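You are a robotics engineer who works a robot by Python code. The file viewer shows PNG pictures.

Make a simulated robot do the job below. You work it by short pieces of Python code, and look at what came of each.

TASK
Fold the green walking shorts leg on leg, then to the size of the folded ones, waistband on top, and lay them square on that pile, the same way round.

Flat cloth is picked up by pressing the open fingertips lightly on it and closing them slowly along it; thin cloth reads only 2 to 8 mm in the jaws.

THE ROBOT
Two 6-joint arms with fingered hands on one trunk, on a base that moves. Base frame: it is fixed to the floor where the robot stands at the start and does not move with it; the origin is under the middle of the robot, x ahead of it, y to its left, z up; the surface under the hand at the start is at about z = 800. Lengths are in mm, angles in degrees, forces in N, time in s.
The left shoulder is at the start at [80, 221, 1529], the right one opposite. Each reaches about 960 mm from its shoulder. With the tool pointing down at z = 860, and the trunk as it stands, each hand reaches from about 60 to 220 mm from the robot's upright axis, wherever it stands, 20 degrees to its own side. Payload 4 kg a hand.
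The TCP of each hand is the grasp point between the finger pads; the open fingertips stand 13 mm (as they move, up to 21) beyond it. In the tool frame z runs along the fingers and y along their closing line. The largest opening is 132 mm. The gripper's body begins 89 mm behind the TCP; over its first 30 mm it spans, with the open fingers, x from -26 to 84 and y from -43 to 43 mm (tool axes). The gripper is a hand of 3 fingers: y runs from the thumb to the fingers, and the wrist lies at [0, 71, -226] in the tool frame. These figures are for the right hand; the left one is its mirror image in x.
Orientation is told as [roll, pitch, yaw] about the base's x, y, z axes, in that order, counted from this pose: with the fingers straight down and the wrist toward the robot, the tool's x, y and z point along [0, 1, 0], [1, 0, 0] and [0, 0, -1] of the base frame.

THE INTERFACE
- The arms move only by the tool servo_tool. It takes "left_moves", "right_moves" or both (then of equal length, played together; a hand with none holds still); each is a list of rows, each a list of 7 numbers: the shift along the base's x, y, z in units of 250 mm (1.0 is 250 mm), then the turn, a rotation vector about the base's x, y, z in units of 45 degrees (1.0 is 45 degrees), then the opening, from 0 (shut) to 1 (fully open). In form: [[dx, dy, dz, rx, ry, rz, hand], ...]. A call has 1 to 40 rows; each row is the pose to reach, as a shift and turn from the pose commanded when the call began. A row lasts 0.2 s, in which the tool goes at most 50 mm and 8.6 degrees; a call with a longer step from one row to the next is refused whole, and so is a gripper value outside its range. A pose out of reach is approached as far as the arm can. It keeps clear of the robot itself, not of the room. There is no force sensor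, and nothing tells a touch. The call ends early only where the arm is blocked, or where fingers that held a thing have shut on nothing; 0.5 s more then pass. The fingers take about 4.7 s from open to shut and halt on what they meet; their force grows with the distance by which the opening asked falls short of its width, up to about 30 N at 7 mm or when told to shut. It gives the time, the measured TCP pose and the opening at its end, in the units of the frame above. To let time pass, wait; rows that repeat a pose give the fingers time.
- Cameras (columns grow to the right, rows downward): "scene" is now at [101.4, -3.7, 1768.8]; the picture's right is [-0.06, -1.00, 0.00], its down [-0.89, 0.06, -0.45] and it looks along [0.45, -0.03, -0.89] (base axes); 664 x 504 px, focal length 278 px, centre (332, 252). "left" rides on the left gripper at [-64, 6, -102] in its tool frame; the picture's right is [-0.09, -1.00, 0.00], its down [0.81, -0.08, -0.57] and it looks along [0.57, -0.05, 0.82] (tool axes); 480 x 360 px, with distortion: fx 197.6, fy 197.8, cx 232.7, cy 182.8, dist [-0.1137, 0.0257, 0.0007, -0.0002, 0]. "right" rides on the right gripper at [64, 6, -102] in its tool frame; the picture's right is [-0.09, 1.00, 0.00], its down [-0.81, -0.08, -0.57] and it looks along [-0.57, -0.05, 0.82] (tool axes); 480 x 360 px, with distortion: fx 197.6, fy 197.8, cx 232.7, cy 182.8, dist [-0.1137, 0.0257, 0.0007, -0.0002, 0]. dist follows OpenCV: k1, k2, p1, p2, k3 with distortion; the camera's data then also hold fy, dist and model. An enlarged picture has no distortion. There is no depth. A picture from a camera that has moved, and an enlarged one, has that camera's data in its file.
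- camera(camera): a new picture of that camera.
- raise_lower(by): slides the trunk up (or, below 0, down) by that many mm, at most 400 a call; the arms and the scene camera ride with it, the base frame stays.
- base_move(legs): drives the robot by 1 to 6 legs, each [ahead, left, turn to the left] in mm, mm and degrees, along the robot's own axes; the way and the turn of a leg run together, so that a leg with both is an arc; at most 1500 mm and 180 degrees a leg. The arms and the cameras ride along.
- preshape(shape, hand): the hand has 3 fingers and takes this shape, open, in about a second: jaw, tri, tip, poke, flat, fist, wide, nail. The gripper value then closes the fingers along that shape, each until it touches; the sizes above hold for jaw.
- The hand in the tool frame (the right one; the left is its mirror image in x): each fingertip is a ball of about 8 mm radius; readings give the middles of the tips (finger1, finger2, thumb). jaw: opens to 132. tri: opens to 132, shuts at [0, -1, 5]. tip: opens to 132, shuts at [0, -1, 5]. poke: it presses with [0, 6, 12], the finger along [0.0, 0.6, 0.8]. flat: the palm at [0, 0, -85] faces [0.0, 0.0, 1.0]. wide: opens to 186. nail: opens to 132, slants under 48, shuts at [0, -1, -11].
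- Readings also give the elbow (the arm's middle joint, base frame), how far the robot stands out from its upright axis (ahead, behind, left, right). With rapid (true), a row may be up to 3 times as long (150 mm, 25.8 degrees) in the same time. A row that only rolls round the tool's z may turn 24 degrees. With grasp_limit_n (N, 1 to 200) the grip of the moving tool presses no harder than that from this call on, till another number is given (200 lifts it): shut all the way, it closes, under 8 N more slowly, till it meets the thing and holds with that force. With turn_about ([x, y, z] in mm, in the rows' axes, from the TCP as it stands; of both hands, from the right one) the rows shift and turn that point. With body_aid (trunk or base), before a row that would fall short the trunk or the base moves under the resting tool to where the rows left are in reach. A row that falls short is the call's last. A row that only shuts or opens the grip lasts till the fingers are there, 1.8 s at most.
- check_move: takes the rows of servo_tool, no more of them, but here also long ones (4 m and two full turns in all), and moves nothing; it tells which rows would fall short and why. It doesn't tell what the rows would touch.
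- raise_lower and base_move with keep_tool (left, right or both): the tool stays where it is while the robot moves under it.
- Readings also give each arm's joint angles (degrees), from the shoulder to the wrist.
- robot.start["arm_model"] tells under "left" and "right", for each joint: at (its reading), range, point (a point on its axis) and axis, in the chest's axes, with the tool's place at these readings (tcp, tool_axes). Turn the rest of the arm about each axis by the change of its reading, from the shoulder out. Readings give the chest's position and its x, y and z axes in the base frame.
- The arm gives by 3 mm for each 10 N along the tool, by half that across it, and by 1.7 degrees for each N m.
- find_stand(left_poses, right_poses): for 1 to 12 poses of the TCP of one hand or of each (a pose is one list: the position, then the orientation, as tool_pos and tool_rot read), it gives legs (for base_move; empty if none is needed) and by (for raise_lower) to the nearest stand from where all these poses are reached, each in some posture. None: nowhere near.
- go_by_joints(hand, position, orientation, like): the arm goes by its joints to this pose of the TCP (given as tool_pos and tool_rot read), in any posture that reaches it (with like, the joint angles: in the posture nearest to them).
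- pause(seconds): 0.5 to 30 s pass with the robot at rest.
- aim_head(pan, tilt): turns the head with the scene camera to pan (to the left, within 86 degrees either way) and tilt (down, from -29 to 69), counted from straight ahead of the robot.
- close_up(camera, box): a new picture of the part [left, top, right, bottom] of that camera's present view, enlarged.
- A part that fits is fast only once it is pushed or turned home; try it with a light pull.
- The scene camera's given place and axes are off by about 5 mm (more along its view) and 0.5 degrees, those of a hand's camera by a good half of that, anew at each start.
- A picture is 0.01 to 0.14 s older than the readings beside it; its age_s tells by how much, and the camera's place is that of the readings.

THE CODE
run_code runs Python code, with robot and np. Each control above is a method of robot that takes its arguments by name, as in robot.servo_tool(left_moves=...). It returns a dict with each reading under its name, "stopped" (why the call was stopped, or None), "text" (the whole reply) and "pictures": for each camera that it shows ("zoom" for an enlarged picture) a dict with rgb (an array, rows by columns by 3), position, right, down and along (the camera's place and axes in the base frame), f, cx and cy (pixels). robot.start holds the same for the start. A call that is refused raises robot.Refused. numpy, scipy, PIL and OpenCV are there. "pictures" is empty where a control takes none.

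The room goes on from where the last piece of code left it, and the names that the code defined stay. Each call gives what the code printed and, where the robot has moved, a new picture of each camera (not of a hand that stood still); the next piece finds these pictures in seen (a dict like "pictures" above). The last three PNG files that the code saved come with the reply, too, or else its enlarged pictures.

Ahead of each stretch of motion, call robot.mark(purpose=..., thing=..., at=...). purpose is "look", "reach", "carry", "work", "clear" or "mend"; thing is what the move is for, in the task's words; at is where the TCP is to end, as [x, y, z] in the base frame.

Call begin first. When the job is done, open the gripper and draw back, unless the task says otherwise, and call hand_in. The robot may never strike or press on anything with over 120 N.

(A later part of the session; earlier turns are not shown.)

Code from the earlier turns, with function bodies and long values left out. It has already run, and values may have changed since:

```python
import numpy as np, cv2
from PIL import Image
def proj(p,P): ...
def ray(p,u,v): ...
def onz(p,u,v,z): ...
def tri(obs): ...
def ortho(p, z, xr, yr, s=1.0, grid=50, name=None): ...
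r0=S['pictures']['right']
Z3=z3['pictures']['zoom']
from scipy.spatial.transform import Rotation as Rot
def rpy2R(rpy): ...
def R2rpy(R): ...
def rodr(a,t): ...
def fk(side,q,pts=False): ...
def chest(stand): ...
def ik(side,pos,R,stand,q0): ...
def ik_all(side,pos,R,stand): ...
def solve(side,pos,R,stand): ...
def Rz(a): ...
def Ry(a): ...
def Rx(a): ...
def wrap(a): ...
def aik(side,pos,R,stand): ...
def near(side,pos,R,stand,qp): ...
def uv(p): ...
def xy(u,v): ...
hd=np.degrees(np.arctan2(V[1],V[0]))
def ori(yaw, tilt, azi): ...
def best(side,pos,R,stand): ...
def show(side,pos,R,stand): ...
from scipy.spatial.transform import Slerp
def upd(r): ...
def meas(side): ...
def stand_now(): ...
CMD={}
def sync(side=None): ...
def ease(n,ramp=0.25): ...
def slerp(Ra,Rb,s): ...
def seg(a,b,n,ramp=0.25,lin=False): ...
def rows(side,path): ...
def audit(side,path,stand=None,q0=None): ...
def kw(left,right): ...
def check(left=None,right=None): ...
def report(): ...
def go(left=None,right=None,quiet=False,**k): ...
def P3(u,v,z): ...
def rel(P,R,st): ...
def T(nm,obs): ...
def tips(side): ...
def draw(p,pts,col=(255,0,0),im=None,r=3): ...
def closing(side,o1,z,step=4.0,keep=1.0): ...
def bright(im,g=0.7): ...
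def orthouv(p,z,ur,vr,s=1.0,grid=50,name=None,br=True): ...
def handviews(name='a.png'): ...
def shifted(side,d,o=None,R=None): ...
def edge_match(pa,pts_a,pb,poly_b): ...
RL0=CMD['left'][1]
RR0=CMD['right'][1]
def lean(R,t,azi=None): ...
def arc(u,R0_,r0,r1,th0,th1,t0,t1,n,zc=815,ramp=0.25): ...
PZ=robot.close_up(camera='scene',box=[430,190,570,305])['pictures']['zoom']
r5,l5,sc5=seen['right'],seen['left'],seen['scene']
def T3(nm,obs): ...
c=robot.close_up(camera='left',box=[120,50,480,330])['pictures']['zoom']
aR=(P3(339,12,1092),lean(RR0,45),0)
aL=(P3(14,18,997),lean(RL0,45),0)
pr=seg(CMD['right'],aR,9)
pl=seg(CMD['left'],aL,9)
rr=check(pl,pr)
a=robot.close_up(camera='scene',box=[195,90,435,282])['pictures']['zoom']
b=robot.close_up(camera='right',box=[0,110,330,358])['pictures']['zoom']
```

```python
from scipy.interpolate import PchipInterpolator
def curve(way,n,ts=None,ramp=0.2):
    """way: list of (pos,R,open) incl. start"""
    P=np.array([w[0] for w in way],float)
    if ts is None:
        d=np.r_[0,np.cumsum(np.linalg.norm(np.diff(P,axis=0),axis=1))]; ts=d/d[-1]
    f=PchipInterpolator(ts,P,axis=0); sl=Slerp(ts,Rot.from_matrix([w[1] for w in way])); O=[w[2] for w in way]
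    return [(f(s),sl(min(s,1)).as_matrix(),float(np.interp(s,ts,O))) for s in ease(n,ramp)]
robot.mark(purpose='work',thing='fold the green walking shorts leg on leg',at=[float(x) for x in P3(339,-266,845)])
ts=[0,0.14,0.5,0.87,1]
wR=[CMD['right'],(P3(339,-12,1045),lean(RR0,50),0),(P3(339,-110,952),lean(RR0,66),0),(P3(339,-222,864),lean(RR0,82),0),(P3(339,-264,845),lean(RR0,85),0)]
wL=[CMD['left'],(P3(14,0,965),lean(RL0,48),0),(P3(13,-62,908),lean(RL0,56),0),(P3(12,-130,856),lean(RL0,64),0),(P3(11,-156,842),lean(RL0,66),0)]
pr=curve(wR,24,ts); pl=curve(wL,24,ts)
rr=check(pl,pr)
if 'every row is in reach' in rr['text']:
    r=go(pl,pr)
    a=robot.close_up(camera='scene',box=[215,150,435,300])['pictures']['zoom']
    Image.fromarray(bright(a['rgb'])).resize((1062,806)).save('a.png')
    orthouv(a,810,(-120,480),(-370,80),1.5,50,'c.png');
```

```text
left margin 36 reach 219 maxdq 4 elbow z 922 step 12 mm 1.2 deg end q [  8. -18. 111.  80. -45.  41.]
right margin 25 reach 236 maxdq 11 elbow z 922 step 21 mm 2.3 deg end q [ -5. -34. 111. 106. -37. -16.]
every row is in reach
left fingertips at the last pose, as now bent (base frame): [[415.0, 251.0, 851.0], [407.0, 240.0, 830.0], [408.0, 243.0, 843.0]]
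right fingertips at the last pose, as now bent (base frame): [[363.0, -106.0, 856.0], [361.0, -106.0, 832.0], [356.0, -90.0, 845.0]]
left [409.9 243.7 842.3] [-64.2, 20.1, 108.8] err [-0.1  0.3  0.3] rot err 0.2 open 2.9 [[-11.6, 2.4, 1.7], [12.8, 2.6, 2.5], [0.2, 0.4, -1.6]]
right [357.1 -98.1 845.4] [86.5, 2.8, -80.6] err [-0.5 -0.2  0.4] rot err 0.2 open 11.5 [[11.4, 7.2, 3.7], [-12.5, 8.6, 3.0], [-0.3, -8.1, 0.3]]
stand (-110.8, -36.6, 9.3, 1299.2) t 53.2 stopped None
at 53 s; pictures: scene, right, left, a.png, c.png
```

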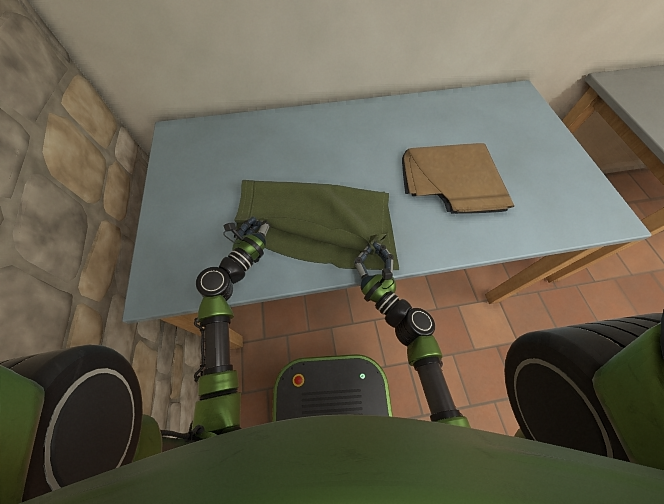

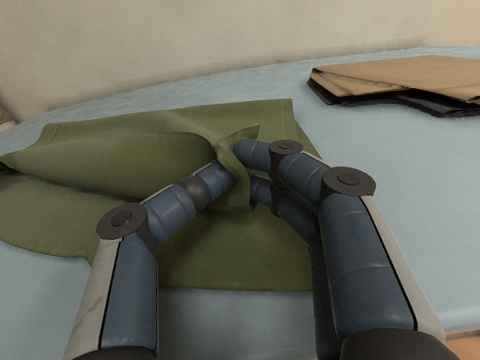

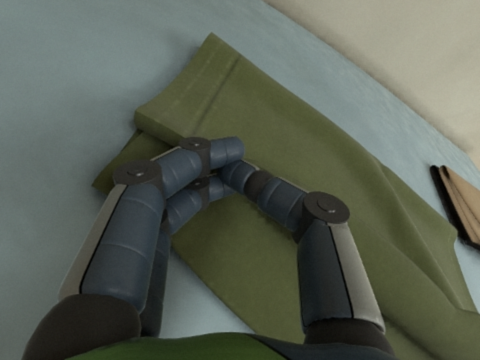

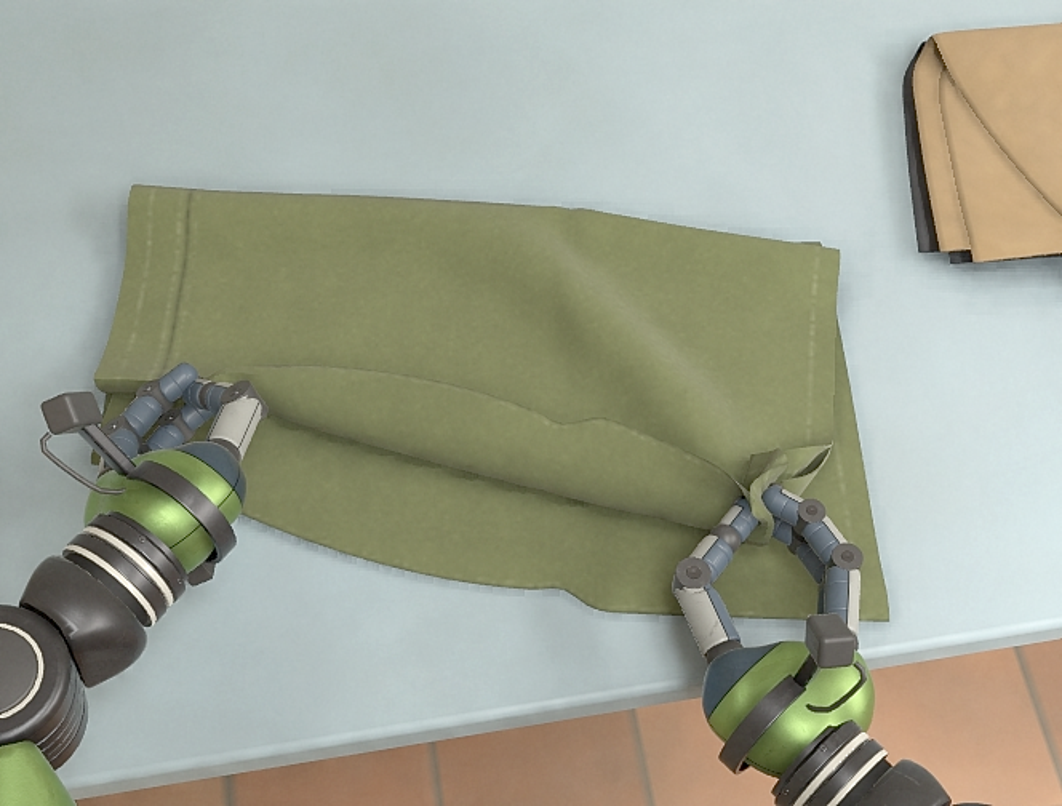

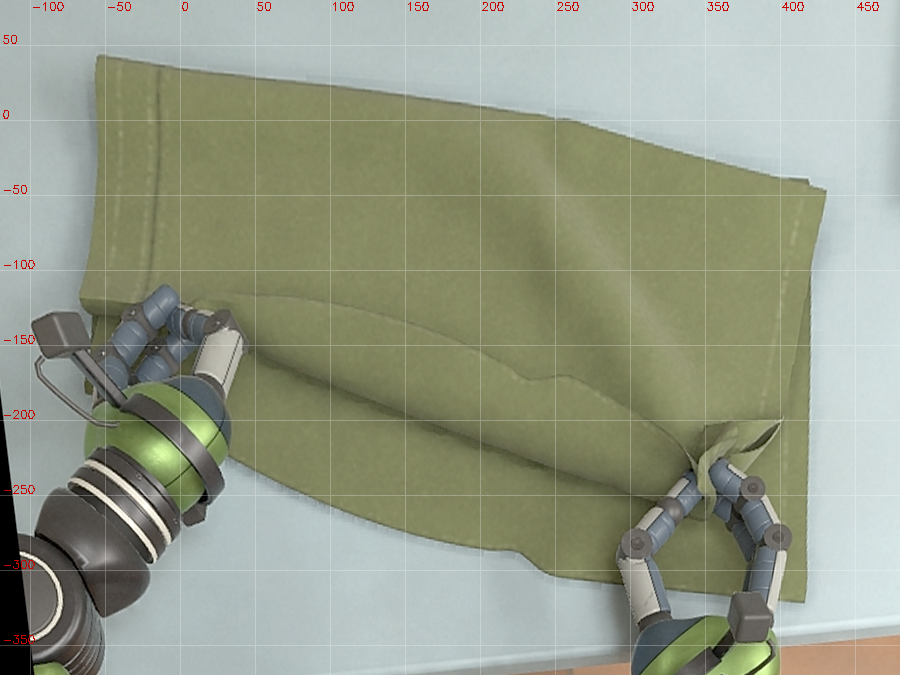

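```python
r7,l7,sc7=seen['right'],seen['left'],seen['scene']
PZ2=robot.close_up(camera='scene',box=[390,125,530,230])['pictures']['zoom']
PZ3=robot.close_up(camera='right',box=[295,25,480,140])['pictures']['zoom']
a=robot.close_up(camera='scene',box=[218,190,298,251])['pictures']['zoom']
b=robot.close_up(camera='left',box=[70,20,310,200])['pictures']['zoom']
c=robot.close_up(camera='right',box=[0,60,320,300])['pictures']['zoom']
Image.fromarray(bright(a['rgb'])).resize((996,756)).save('a.png')
Image.fromarray(bright(np.hstack([b['rgb'],c['rgb']]))).resize((1536,573)).save('b.png')
Image.fromarray(np.hstack([PZ2['rgb'],np.array(Image.fromarray(PZ3['rgb']).resize((676,504)))])).save('c.png')
```

```text
at 53 s; pictures: a.png, b.png, c.png
```

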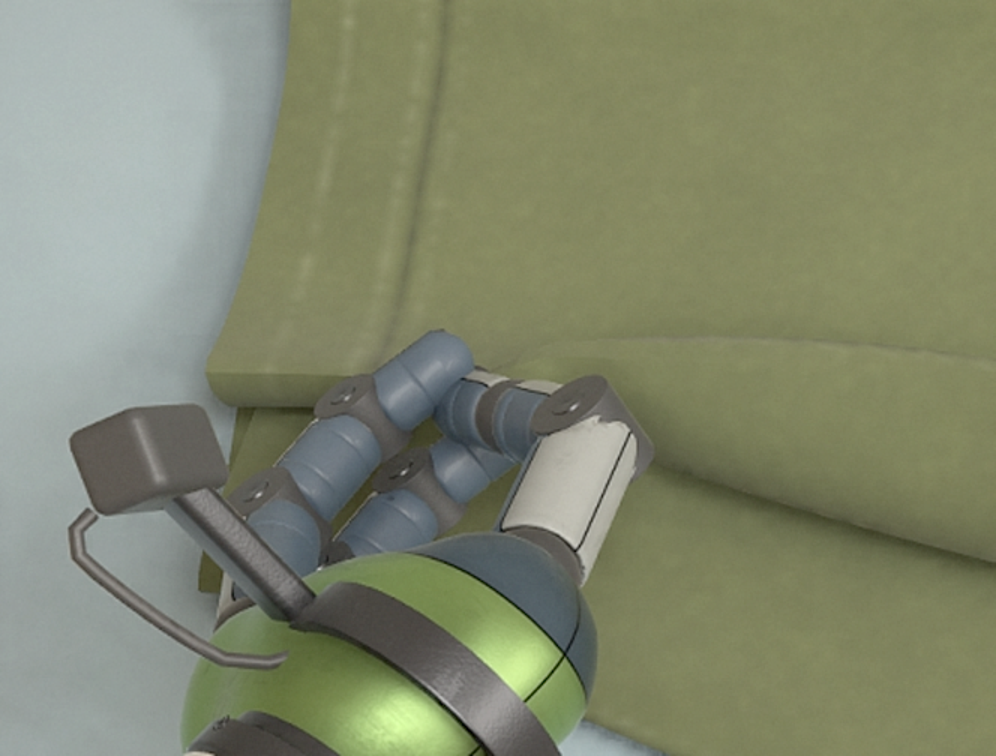

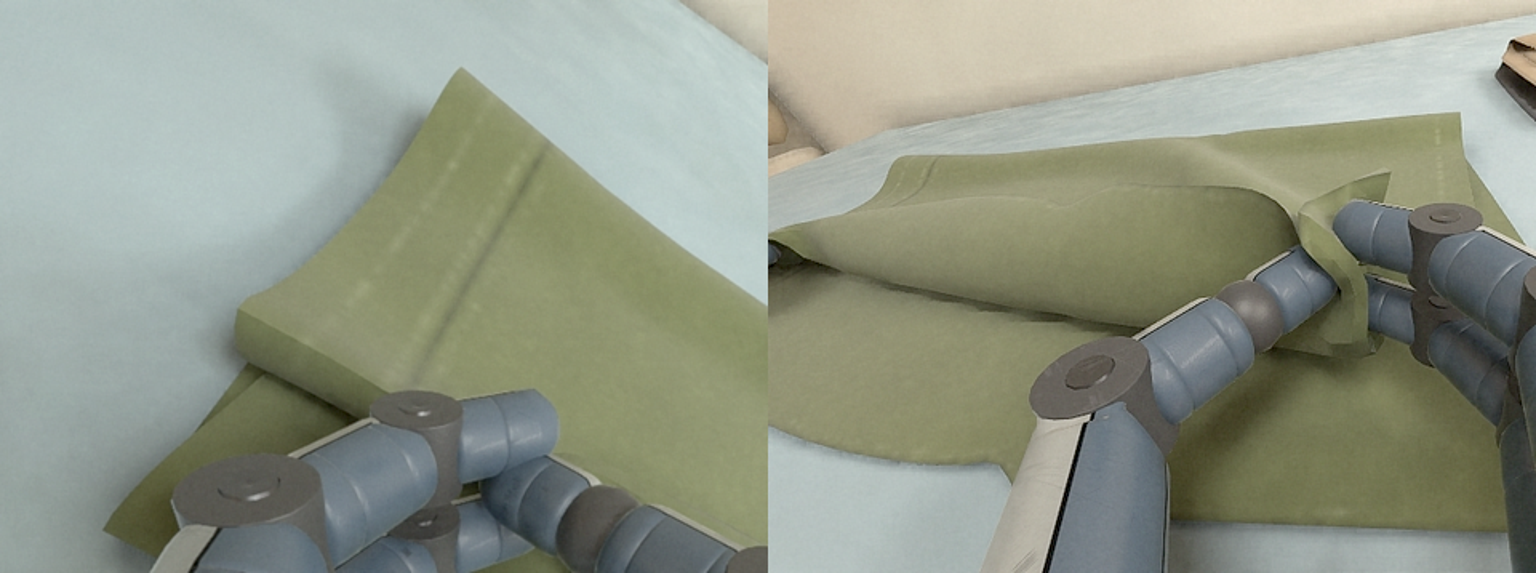

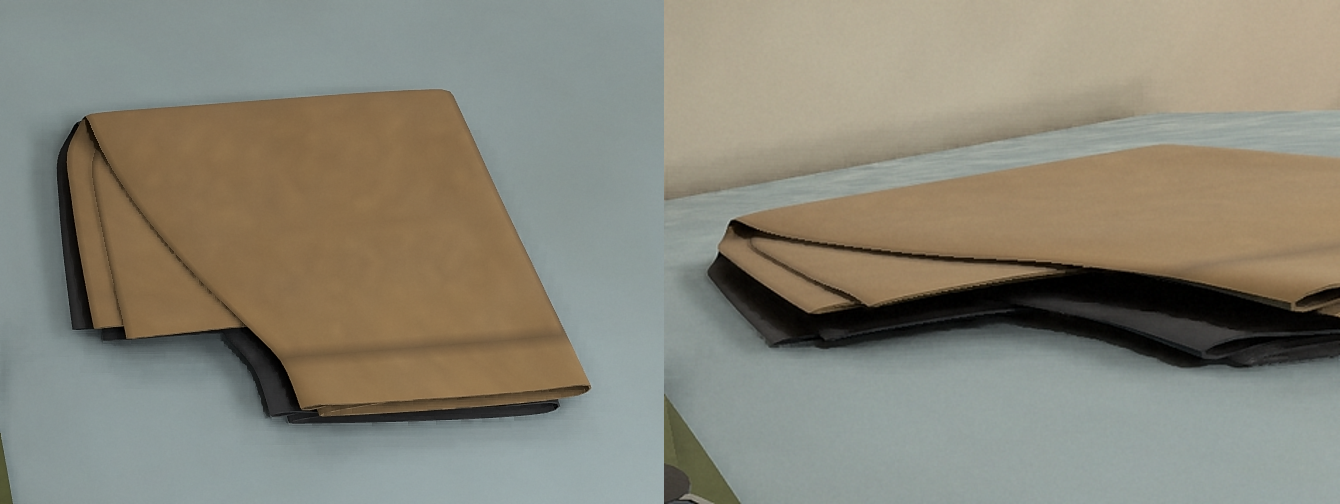

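```python
eR=(P3(340,-278,833),lean(RR0,88),0); eL=(P3(10,-180,834),lean(RL0,66),0)
pr=seg(CMD['right'],eR,5); pl=seg(CMD['left'],eL,5)
rr=check(pl,pr)
go(pl,pr,quiet=True)
robot.mark(purpose='clear',thing='let go of the green walking shorts',at=[float(x) for x in P3(340,-300,845)])
pr=seg(CMD['right'],(P3(346,-284,834),eR[1],50),9,lin=True); pl=seg(CMD['left'],(P3(10,-184,835),eL[1],50),9,lin=True)
r=go(pl,pr)
a=robot.close_up(camera='scene',box=[215,150,435,300])['pictures']['zoom']
Image.fromarray(bright(a['rgb'])).resize((1062,806)).save('a.png')
orthouv(a,812,(-120,480),(-370,80),1.5,50,'c.png');
```

```text
left margin 35 reach 251 maxdq 1 elbow z 931 step 7 mm 0.0 deg end q [  9. -21. 112.  82. -46.  38.]
right margin 31 reach 234 maxdq 3 elbow z 967 step 5 mm 0.8 deg end q [ -5. -35. 107. 115. -39. -28.]
every row is in reach
left fingertips at the last pose, as now bent (base frame): [[391.0, 248.0, 843.0], [384.0, 237.0, 822.0], [384.0, 240.0, 835.0]]
right fingertips at the last pose, as now bent (base frame): [[348.0, -109.0, 844.0], [348.0, -109.0, 820.0], [343.0, -93.0, 833.0]]
left [382.2 239.6 835.2] [-64.2, 20.1, 108.8] err [ 0.  -0.2  0.2] rot err 0.2 open 49.0 [[-12.5, 33.0, 4.5], [12.1, 32.0, 4.8], [0.0, -33.8, 4.3]]
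right [ 339.3 -108.   833.8] [89.4, 3.0, -80.4] err [ 0.3  0.1 -0.2] rot err 0.2 open 47.2 [[12.2, 31.9, 5.8], [-11.8, 32.5, 5.7], [-0.2, -33.0, 6.1]]
stand (-110.9, -36.6, 9.3, 1299.2) t 59.9 stopped None
at 60 s; pictures: scene, right, left, a.png, c.png
```

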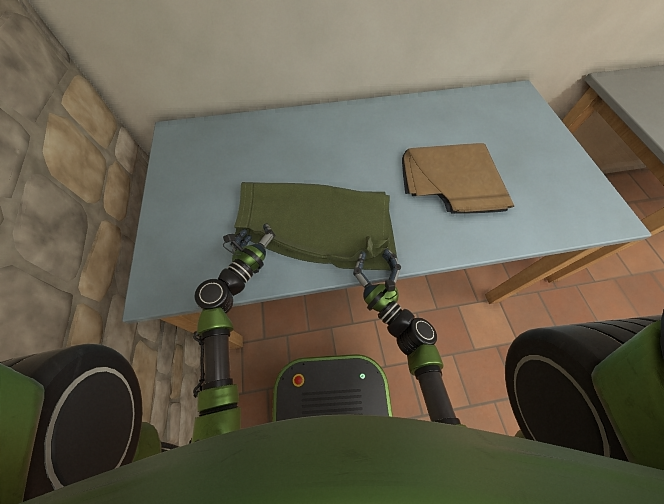

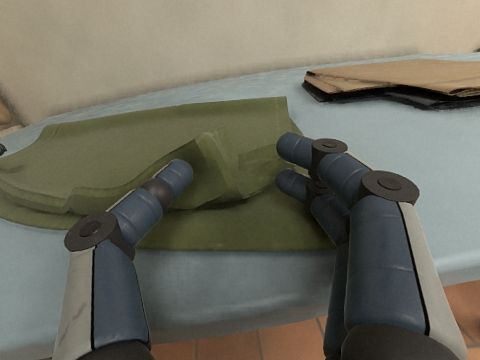

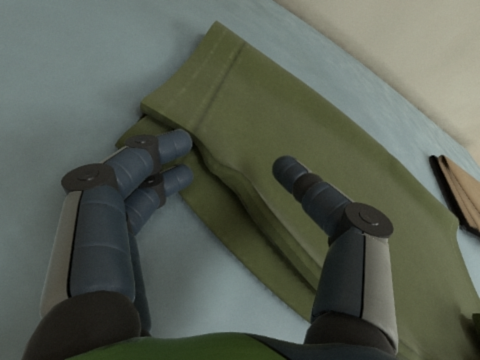

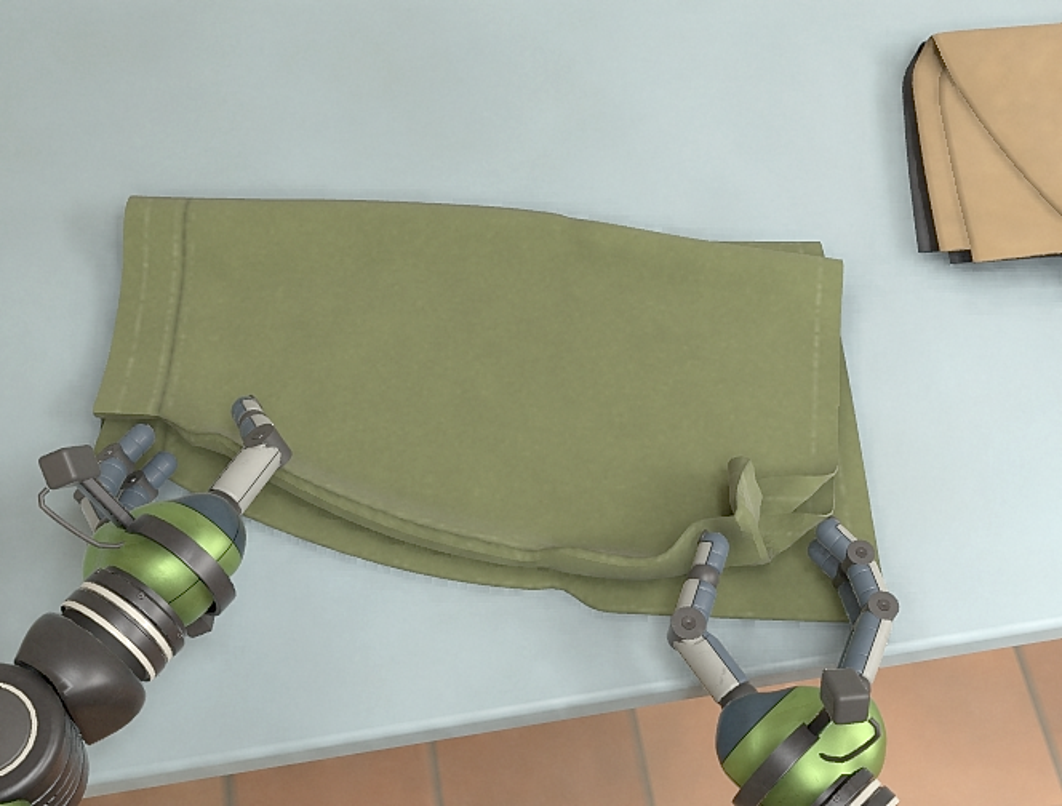

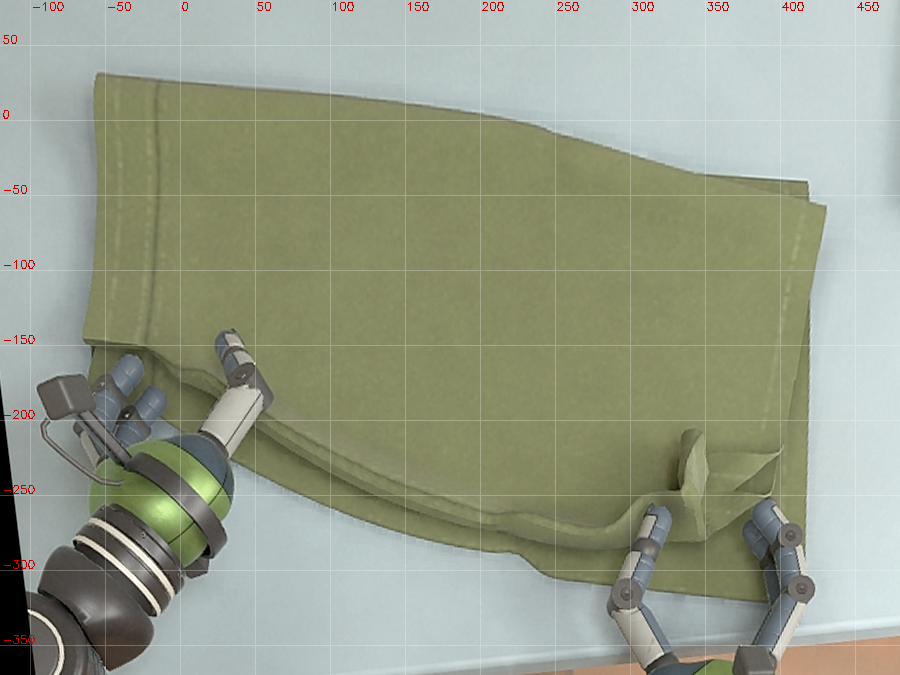

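```python
r8,l8,sc8=seen['right'],seen['left'],seen['scene']
a=robot.close_up(camera='scene',box=[338,222,408,275])['pictures']['zoom']
c=robot.close_up(camera='right',box=[130,100,330,250])['pictures']['zoom']
b=robot.close_up(camera='left',box=[100,80,330,260])['pictures']['zoom']
Image.fromarray(bright(a['rgb'])).resize((996,756)).save('a.png')
Image.fromarray(bright(c['rgb'])).resize((960,716)).save('b.png')
Image.fromarray(bright(b['rgb'])).resize((960,716)).save('c.png')
```

```text
at 60 s; pictures: a.png, b.png, c.png
```

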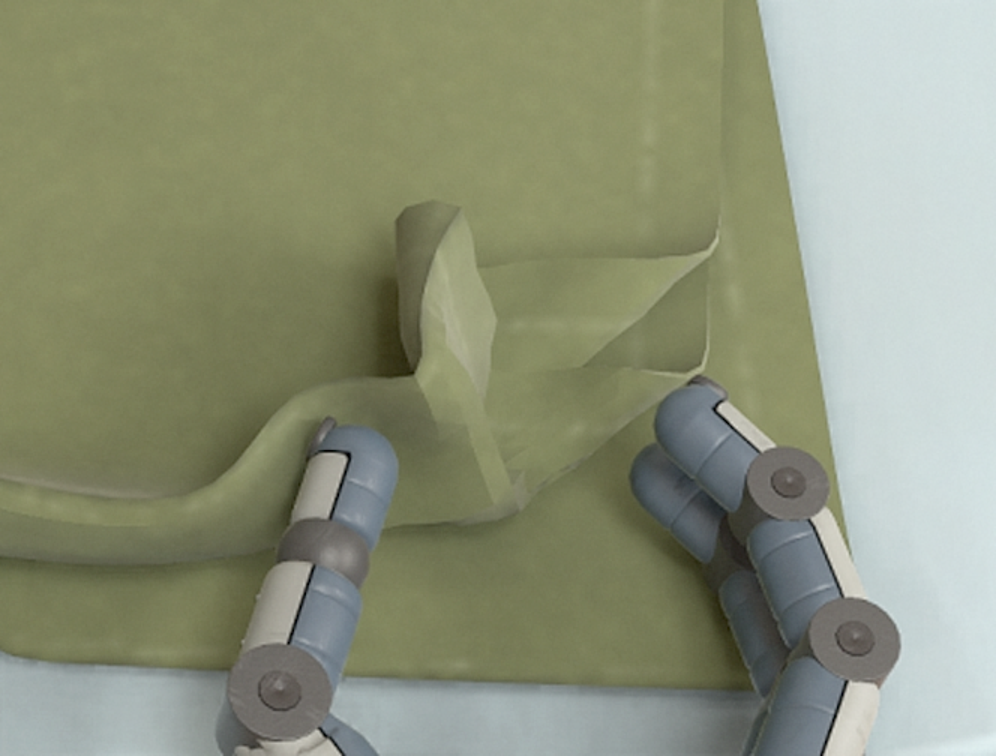

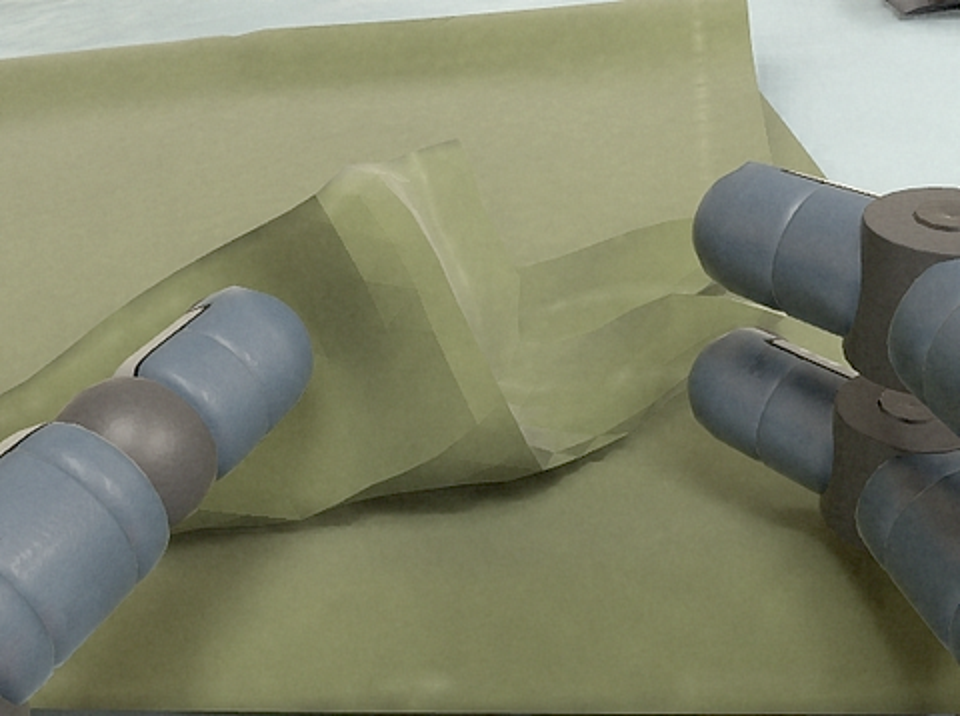

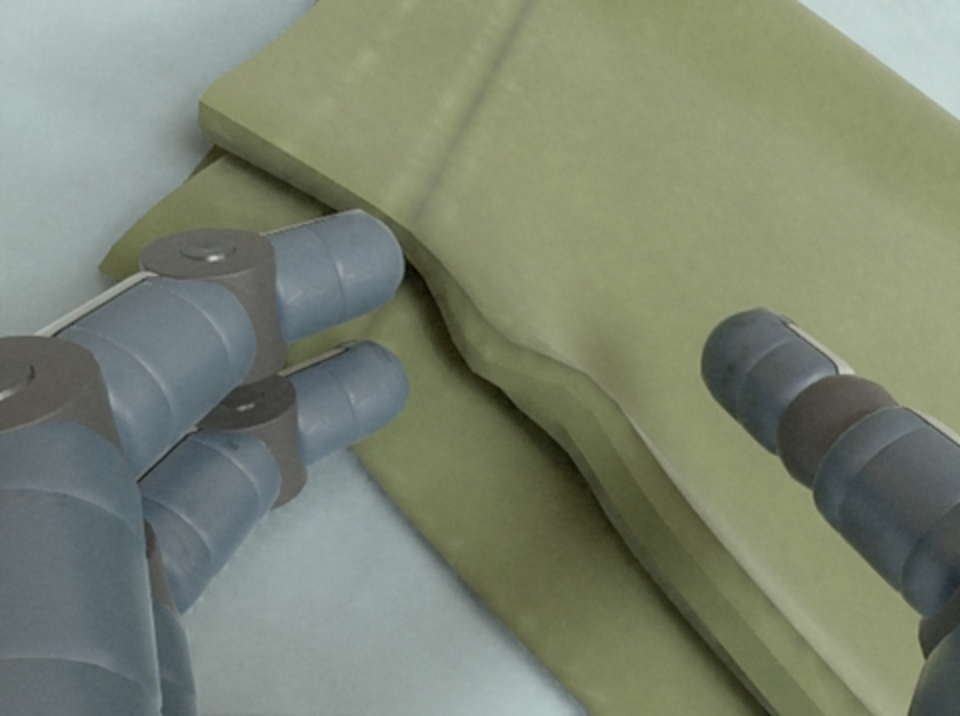

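```python
robot.mark(purpose='clear',thing='let go of the green walking shorts',at=[float(x) for x in P3(360,-300,900)])
wR=[CMD['right'],(P3(350,-312,842),lean(RR0,82),50),(P3(362,-312,885),lean(RR0,60),50),(P3(368,-295,905),lean(RR0,45),50)]
wL=[CMD['left'],(P3(6,-200,848),lean(RL0,62),50),(P3(-8,-200,890),lean(RL0,45),50),(P3(-25,-185,920),lean(RL0,30),50)]
ts=[0,0.25,0.68,1]
pr=curve(wR,10,ts); pl=curve(wL,10,ts)
rr=check(pl,pr)
if 'every row is in reach' in rr['text']:
    r=go(pl,pr)
    a=robot.close_up(camera='scene',box=[215,150,435,300])['pictures']['zoom']
    Image.fromarray(bright(a['rgb'])).resize((1062,806)).save('a.png')
    orthouv(a,812,(-120,480),(-370,80),1.5,50,'c.png');
```

```text
left margin 17 reach 263 maxdq 12 elbow z 922 step 15 mm 5.9 deg end q [ 13.  -1. 129.  45. -89. 104.]
right margin 4 reach 242 maxdq 18 elbow z 954 step 15 mm 6.4 deg end q [  5. -30. 143.  46. -74.  74.]
every row is in reach
left fingertips at the last pose, as now bent (base frame): [[371.0, 309.0, 915.0], [354.0, 296.0, 904.0], [394.0, 245.0, 923.0]]
right fingertips at the last pose, as now bent (base frame): [[349.0, -162.0, 908.0], [332.0, -163.0, 891.0], [331.0, -98.0, 903.0]]
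left [375.5 274.4 920. ] [-28.3, 10.9, 118.9] err [0.1 0.3 0. ] rot err 0.2 open 49.0 [[-12.5, 33.0, 4.5], [12.1, 32.0, 4.8], [0.0, -33.8, 4.3]]
right [ 332.6 -131.9  904.7] [46.5, 2.1, -82.6] err [ 0.8 -0.3 -0.3] rot err 0.1 open 47.2 [[12.2, 31.9, 5.8], [-11.8, 32.5, 5.7], [0.4, -34.0, 5.2]]
stand (-110.9, -36.6, 9.3, 1299.3) t 62.4 stopped None
at 62 s; pictures: scene, right, left, a.png, c.png
```

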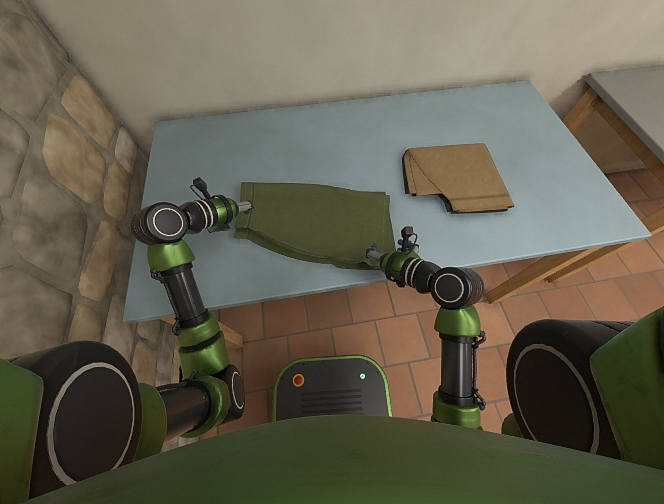

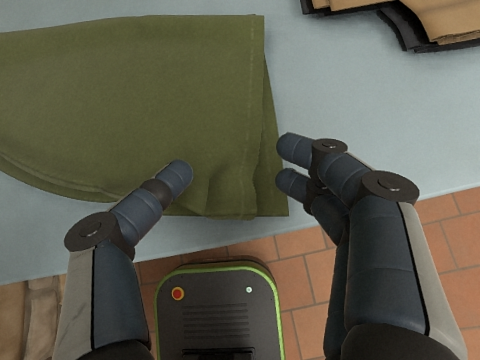

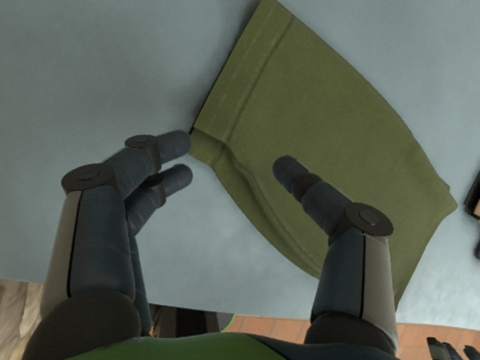

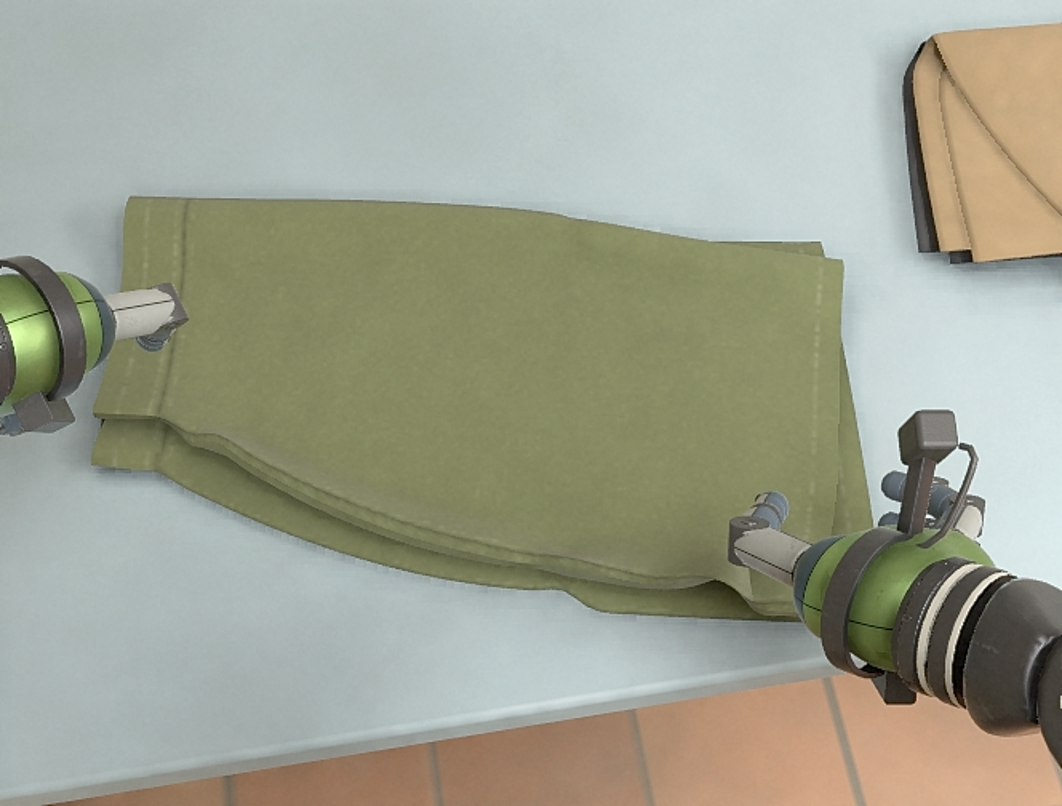

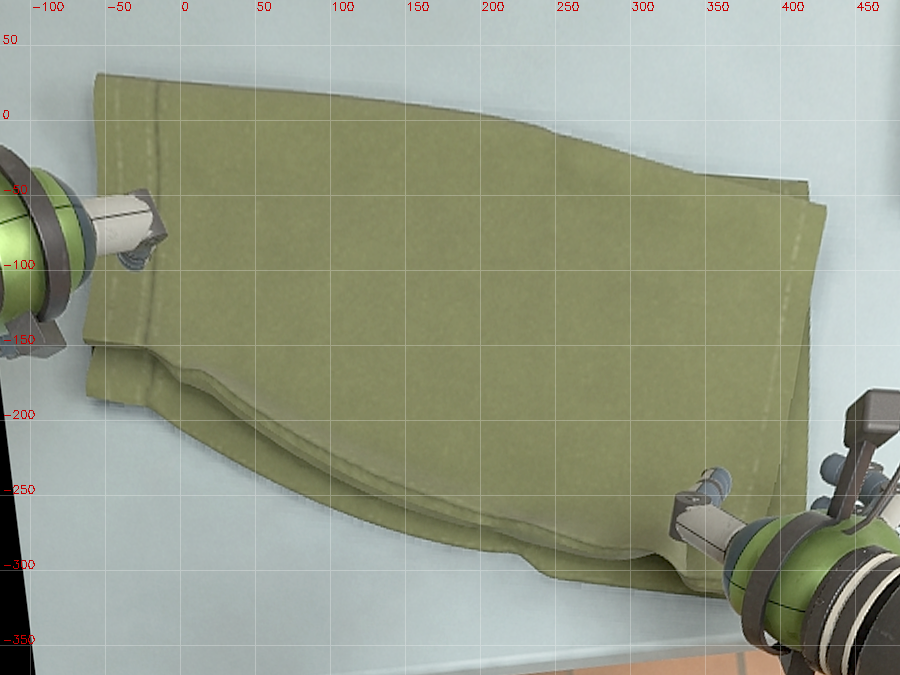

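```python
r9,l9,sc9=seen['right'],seen['left'],seen['scene']; A9=a
c=robot.close_up(camera='right',box=[0,0,320,240])['pictures']['zoom']
b=robot.close_up(camera='left',box=[150,0,480,250])['pictures']['zoom']
A=orthouv(l9,815,(-120,480),(-370,80),1.2,50); B=orthouv(r9,815,(-120,480),(-370,80),1.2,50)
Image.fromarray(np.hstack([A,B])).save('a.png')
Image.fromarray(bright(c['rgb'])).resize((960,716)).save('b.png')
Image.fromarray(bright(b['rgb'])).resize((960,716)).save('c.png')
```

```text
at 62 s; pictures: a.png, b.png, c.png
```

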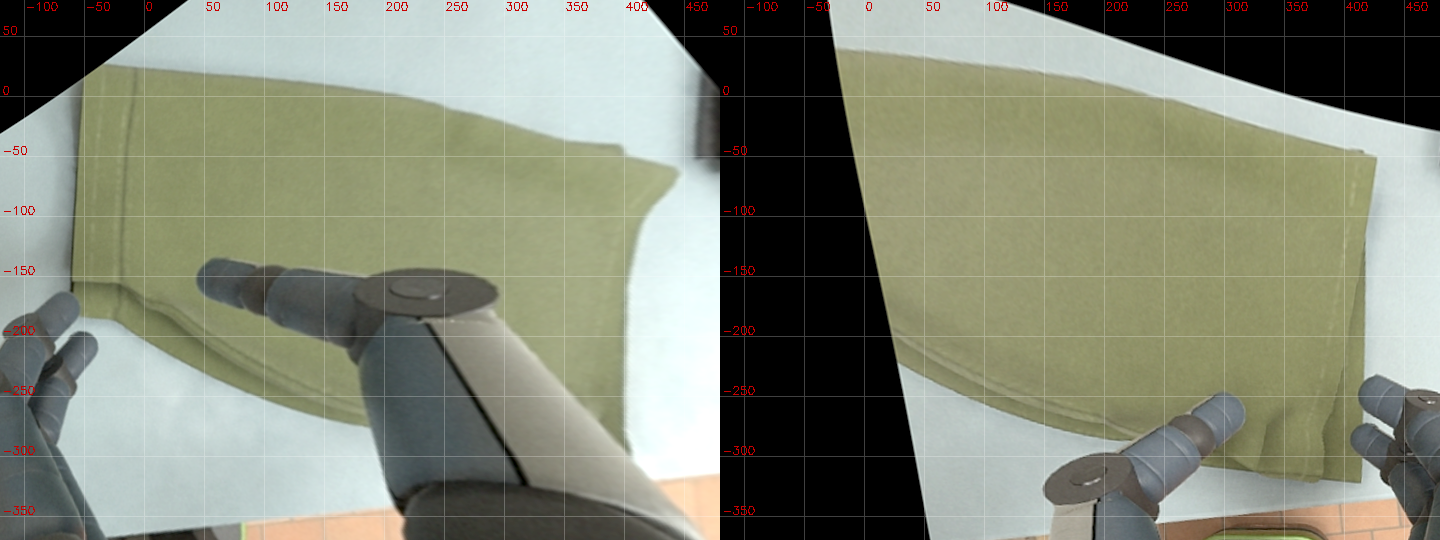

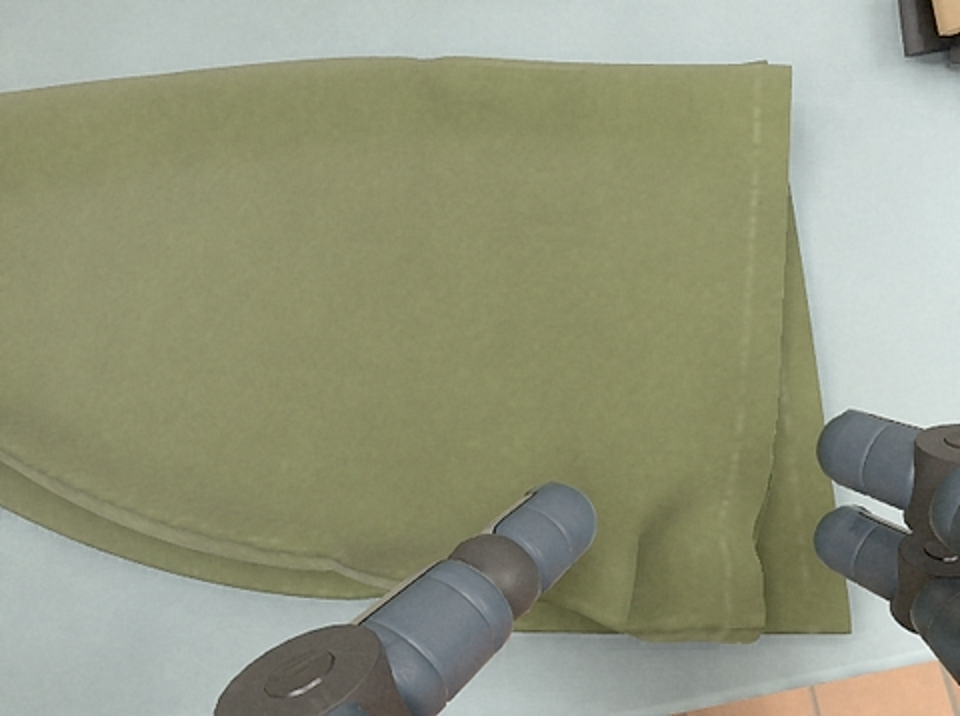

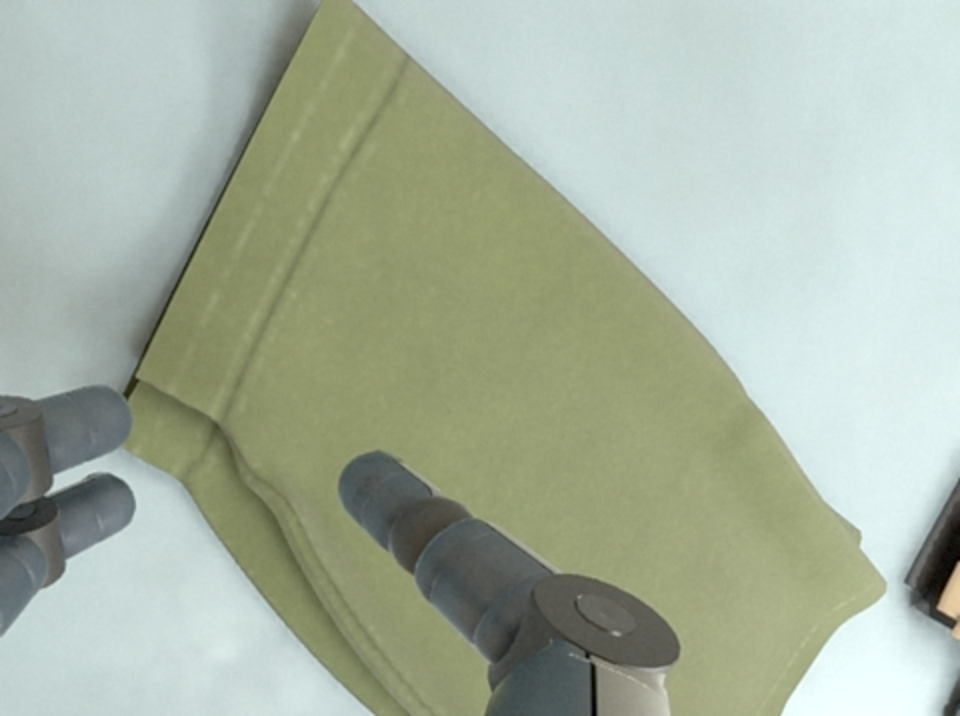

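```python
def T2(nm,obs):
    X,e=tri(obs); print(nm,X.round(1),np.round(e,1)); return X
T2('tan waist right',[(PZ,547,419),(PZ2,590,386),(r0,204,267)])
T2('tan waist left',[(PZ,238,446),(PZ2,303,410),(Z3,108,214)])
T2('tan fold right',[(PZ,380,63),(PZ2,451,91),(Z3,362,277)])
T2('tan fold left',[(PZ2,86,116),(Z3,351,76),(PZ3,(733-664)*480/676,219*358/504)])
T2('tan hem top',[(PZ2,126,339),(Z3,126,122),(PZ3,(865-664)*480/676,306*358/504)])
T2('tan hem low',[(PZ2,94,329),(Z3,131,98)])
T2('black hem',[(PZ2,72,329),(Z3,144,80),(PZ3,(772-664)*480/676,346*358/504)])
A=ortho(PZ2,830,(480,880),(-590,-160),1.6,50); B=ortho(r0,830,(480,880),(-590,-160),1.6,50)
Image.fromarray(np.hstack([A,B])).save('a.png')
T3('green waist centre',[(A9,131/1.6,196/1.6),(b,335/2,-12/2)])
T3('green waist top corner',[(A9,94/1.6,413/1.6),(b,137/2,378/2)])
T3('green band centre',[(A9,189/1.6,199/1.6),(b,408/2,57/2)])
T3('green band corner',[(A9,160/1.6,416/1.6),(b,218/2,420/2)])
T3('green low band corner',[(A9,155/1.6,470/1.6),(b,184/2,482/2)])
T3('inner hem top',[(A9,843/1.6,261/1.6),(c,792/2,66/2),(b,886/2,587/2)])
```

```text
tan waist right [ 557.4 -538.9  828.2] [1.2 2.6 3.4]
tan waist left [ 522.7 -349.4  824.7] [0.8 3.  3.5]
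tan fold right [ 827.5 -490.8  825.1] [2.2 3.2 2.1]
tan fold left [ 773.3 -213.2  829.1] [2.7 6.4 3.8]
tan hem top [ 571.7 -237.3  823.4] [2.1 3.4 1.6]
tan hem low [ 581.3 -215.3  820.3] [3.3 3.3]
black hem [ 592.6 -206.3  803.3] [2.4 3.8 2.4]
green waist centre [-47.  13.] 831 [0.8 0.8]
green waist top corner [ -59. -156.] 827 [0.1 0.1]
green band centre [-9. 12.] 827 [0.1 0.1]
green band corner [ -20. -155.] 818 [0.5 0.5]
green low band corner [ -23. -187.] 807 [1. 1.]
inner hem top [426. -66.] 824 [1.4 1.5 0.7]
at 62 s; pictures: a.png
```

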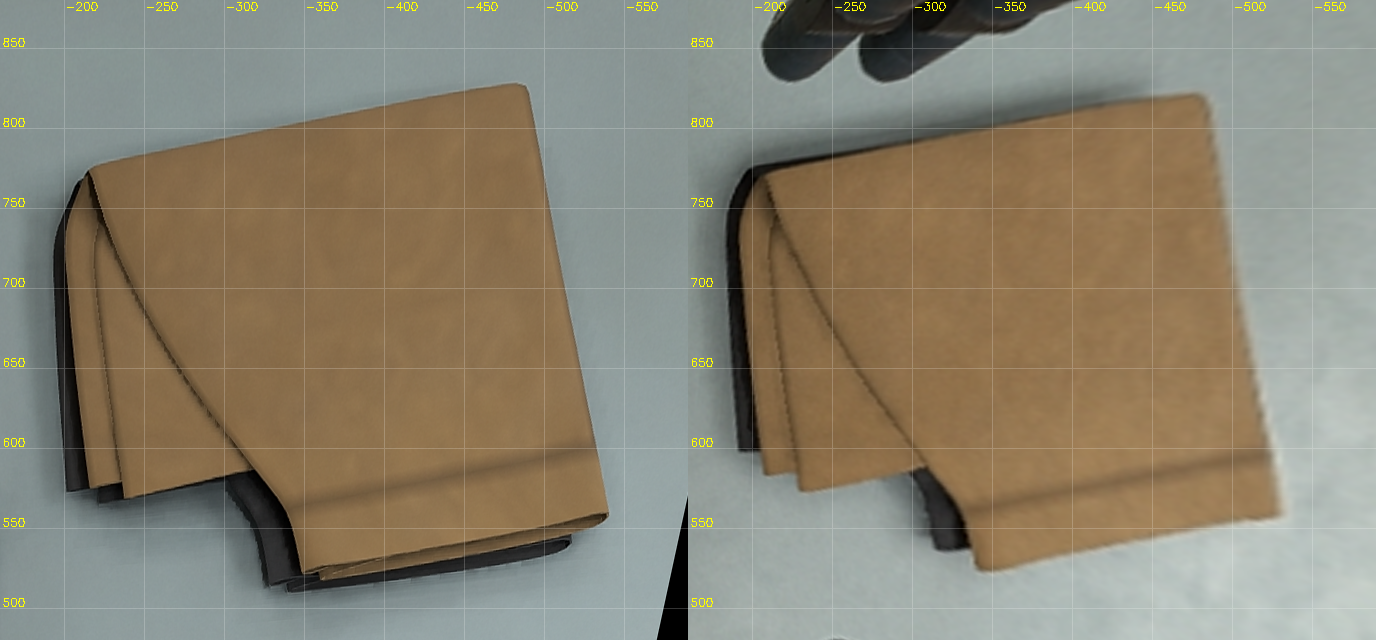

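```python
def Rw(yaw,l,f=0):  # yaw rel. to shorts frame; l: fingers lean toward -u ; f: fingers lean toward +v
    return lean(lean(ori(hd+yaw,0,hd),l,hd+90),f,hd)
def segdist(a,b,c,d):
    s=np.linspace(0,1,12)[:,None]; A=a+(b-a)*s; B=c+(d-c)*s
    return np.linalg.norm(A[:,None]-B[None],axis=2).min()
def caps(side,pos,R,o):
    el,W=o[3],o[4]; sg=1 if side=='right' else -1
    body=pos+R@np.array([0,0,-125]); cam=pos+R@np.array([64*sg,6,-102])
    return [(el,W,42),(W,body,48),(pos,body,28),(cam,cam+R@np.array([-15*sg,0,-40]),18)]
def pairclear(pl_,pr_,stand):
    a=best('left',*pl_,stand); b=best('right',*pr_,stand)
    if a is None or b is None: return None,a,b
    A=caps('left',*pl_,a); B=caps('right',*pr_,b)
    return min((segdist(x[0],x[1],y[0],y[1])-x[2]-y[2],i,j) for i,x in enumerate(A) for j,y in enumerate(B)),a,b
keys=[(-28,815,-7),(-8,815,-12),(110,930,5),(222,1040,20),(330,930,38),(428,845,50)]
for ub,vb,zc_ in [(200,-560,1300),(220,-540,1300),(220,-540,1360),(200,-600,1300)]:
    stand=(*xy(ub,vb),hd,zc_); print('stand',ub,vb,zc_,np.round(stand))
    for u,z,l in keys:
        cl,a,b=pairclear((P3(u,-138,z),Rw(90,l)),(P3(u,-8,z),Rw(-90,l)),stand)
        f=lambda o:'none' if o is None else '%s m%d r%d ez%d'%(o[0].round().astype(int),o[1],o[2],o[3][2])
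        print('  ',u,None if cl is None else (round(cl[0]),cl[1],cl[2]),f(a),'|',f(b))
```

```text
stand 200 -560 1300 [  43.  -10.   10. 1300.]
   -28 (4, 3, 1) [  17   -1  115   53 -118   98] m-3 r273 ez924 | [-41  42  55  25 -75 129] m39 r49 ez1046
   -8 (4, 3, 1) [  17   -2  114   58 -117   99] m-1 r267 ez923 | [-41  42  55  21 -79 130] m36 r49 ez1046
   110 (4, 3, 1) [ -13    8  129   41 -121  130] m-6 r343 ez934 | [-25  29  95  40 -98 130] m16 r178 ez990
   222 (4, 3, 1) [ -37   31  120   23 -136  145] m-20 r294 ez997 | [  -7   30  109   65 -108  137] m6 r240 ez995
   330 (-2, 1, 0) [ -52   34   87    1 -119  142] m-4 r148 ez1008 | [  12   19   96   84 -106  112] m8 r183 ez956
   428 (-42, 1, 0) [-59  58  24  -5 -90 150] m21 r3 ez1131 | [  26   23   68   90 -116   91] m0 r83 ez969
stand 220 -540 1300 [  66.  -26.   10. 1300.]
   -28 (4, 3, 1) [  21   -3  117   53 -121   95] m-6 r282 ez923 | [-43  42  55  24 -74 131] m40 r50 ez1044
   -8 (4, 3, 1) [  21   -4  116   58 -120   97] m-4 r277 ez923 | [-43  42  56  20 -78 132] m37 r51 ez1044
   110 (4, 3, 1) [ -11    5  133   42 -123  129] m-7 r365 ez930 | [-28  28  97  39 -97 133] m17 r186 ez986
   222 (4, 3, 1) [ -36   28  125   25 -139  147] m-23 r322 ez987 | [  -9   28  112   63 -107  139] m7 r257 ez987
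   330 (4, 1, 0) [ -52   30   94    1 -122  143] m-7 r175 ez993 | [  10   15  101   84 -105  114] m10 r204 ez948
   428 (-38, 1, 0) [ -60   47   45   -5 -100  149] m14 r29 ez1071 | [  24   18   75   91 -114   93] m0 r105 ez955
stand 220 -540 1360 [  66.  -26.   10. 1360.]
   -28 (4, 3, 1) [  21   -5  109   49 -115   86] m0 r243 ez983 | [-43  43  43  26 -64 126] m40 r25 ez1111
   -8 (4, 3, 1) [  21   -5  108   54 -114   87] m0 r237 ez982 | [-43  43  43  22 -68 128] m41 r26 ez1110
   110 (4, 3, 1) [ -11   -1  128   38 -114  121] m0 r337 ez984 | [-28  24  92  39 -91 127] m24 r166 ez1033
   222 (4, 3, 1) [ -36   20  124   21 -130  142] m-14 r314 ez1021 | [  -9   22  109   61 -103  131] m11 r244 ez1027
   330 (2, 1, 0) [ -52   26   89    1 -114  143] m1 r156 ez1039 | [  10   13   94   81 -103  104] m11 r174 ez1002
   428 (-44, 1, 0) [-60  52  25  -5 -86 151] m21 r4 ez1157 | [  24   20   62   86 -114   81] m0 r68 ez1019
stand 200 -600 1300 [   3.  -16.   10. 1300.]
   -28 (4, 3, 1) [  15    5  109   52 -117   98] m-1 r241 ez929 | [-38  50  39  27 -70 123] m37 r20 ez1088
   -8 (4, 3, 1) [  15    4  108   57 -115   99] m0 r236 ez928 | [-38  50  40  23 -73 125] m37 r21 ez1088
   110 (4, 3, 1) [ -12   13  122   40 -120  128] m-5 r306 ez943 | [-23  34  86  41 -96 127] m18 r143 ez1011
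   222 (4, 3, 1) [ -34   34  113   23 -133  142] m-18 r261 ez1009 | [  -6   35  100   64 -107  133] m8 r201 ez1013
   330 (0, 1, 0) [ -49   37   80    1 -116  139] m-1 r123 ez1025 | [  11   25   87   83 -105  109] m10 r147 ez974
   428 None none | [  24   30   57   89 -114   86] m1 r53 ez993
at 62 s; pictures: none, as the robot has not moved
```

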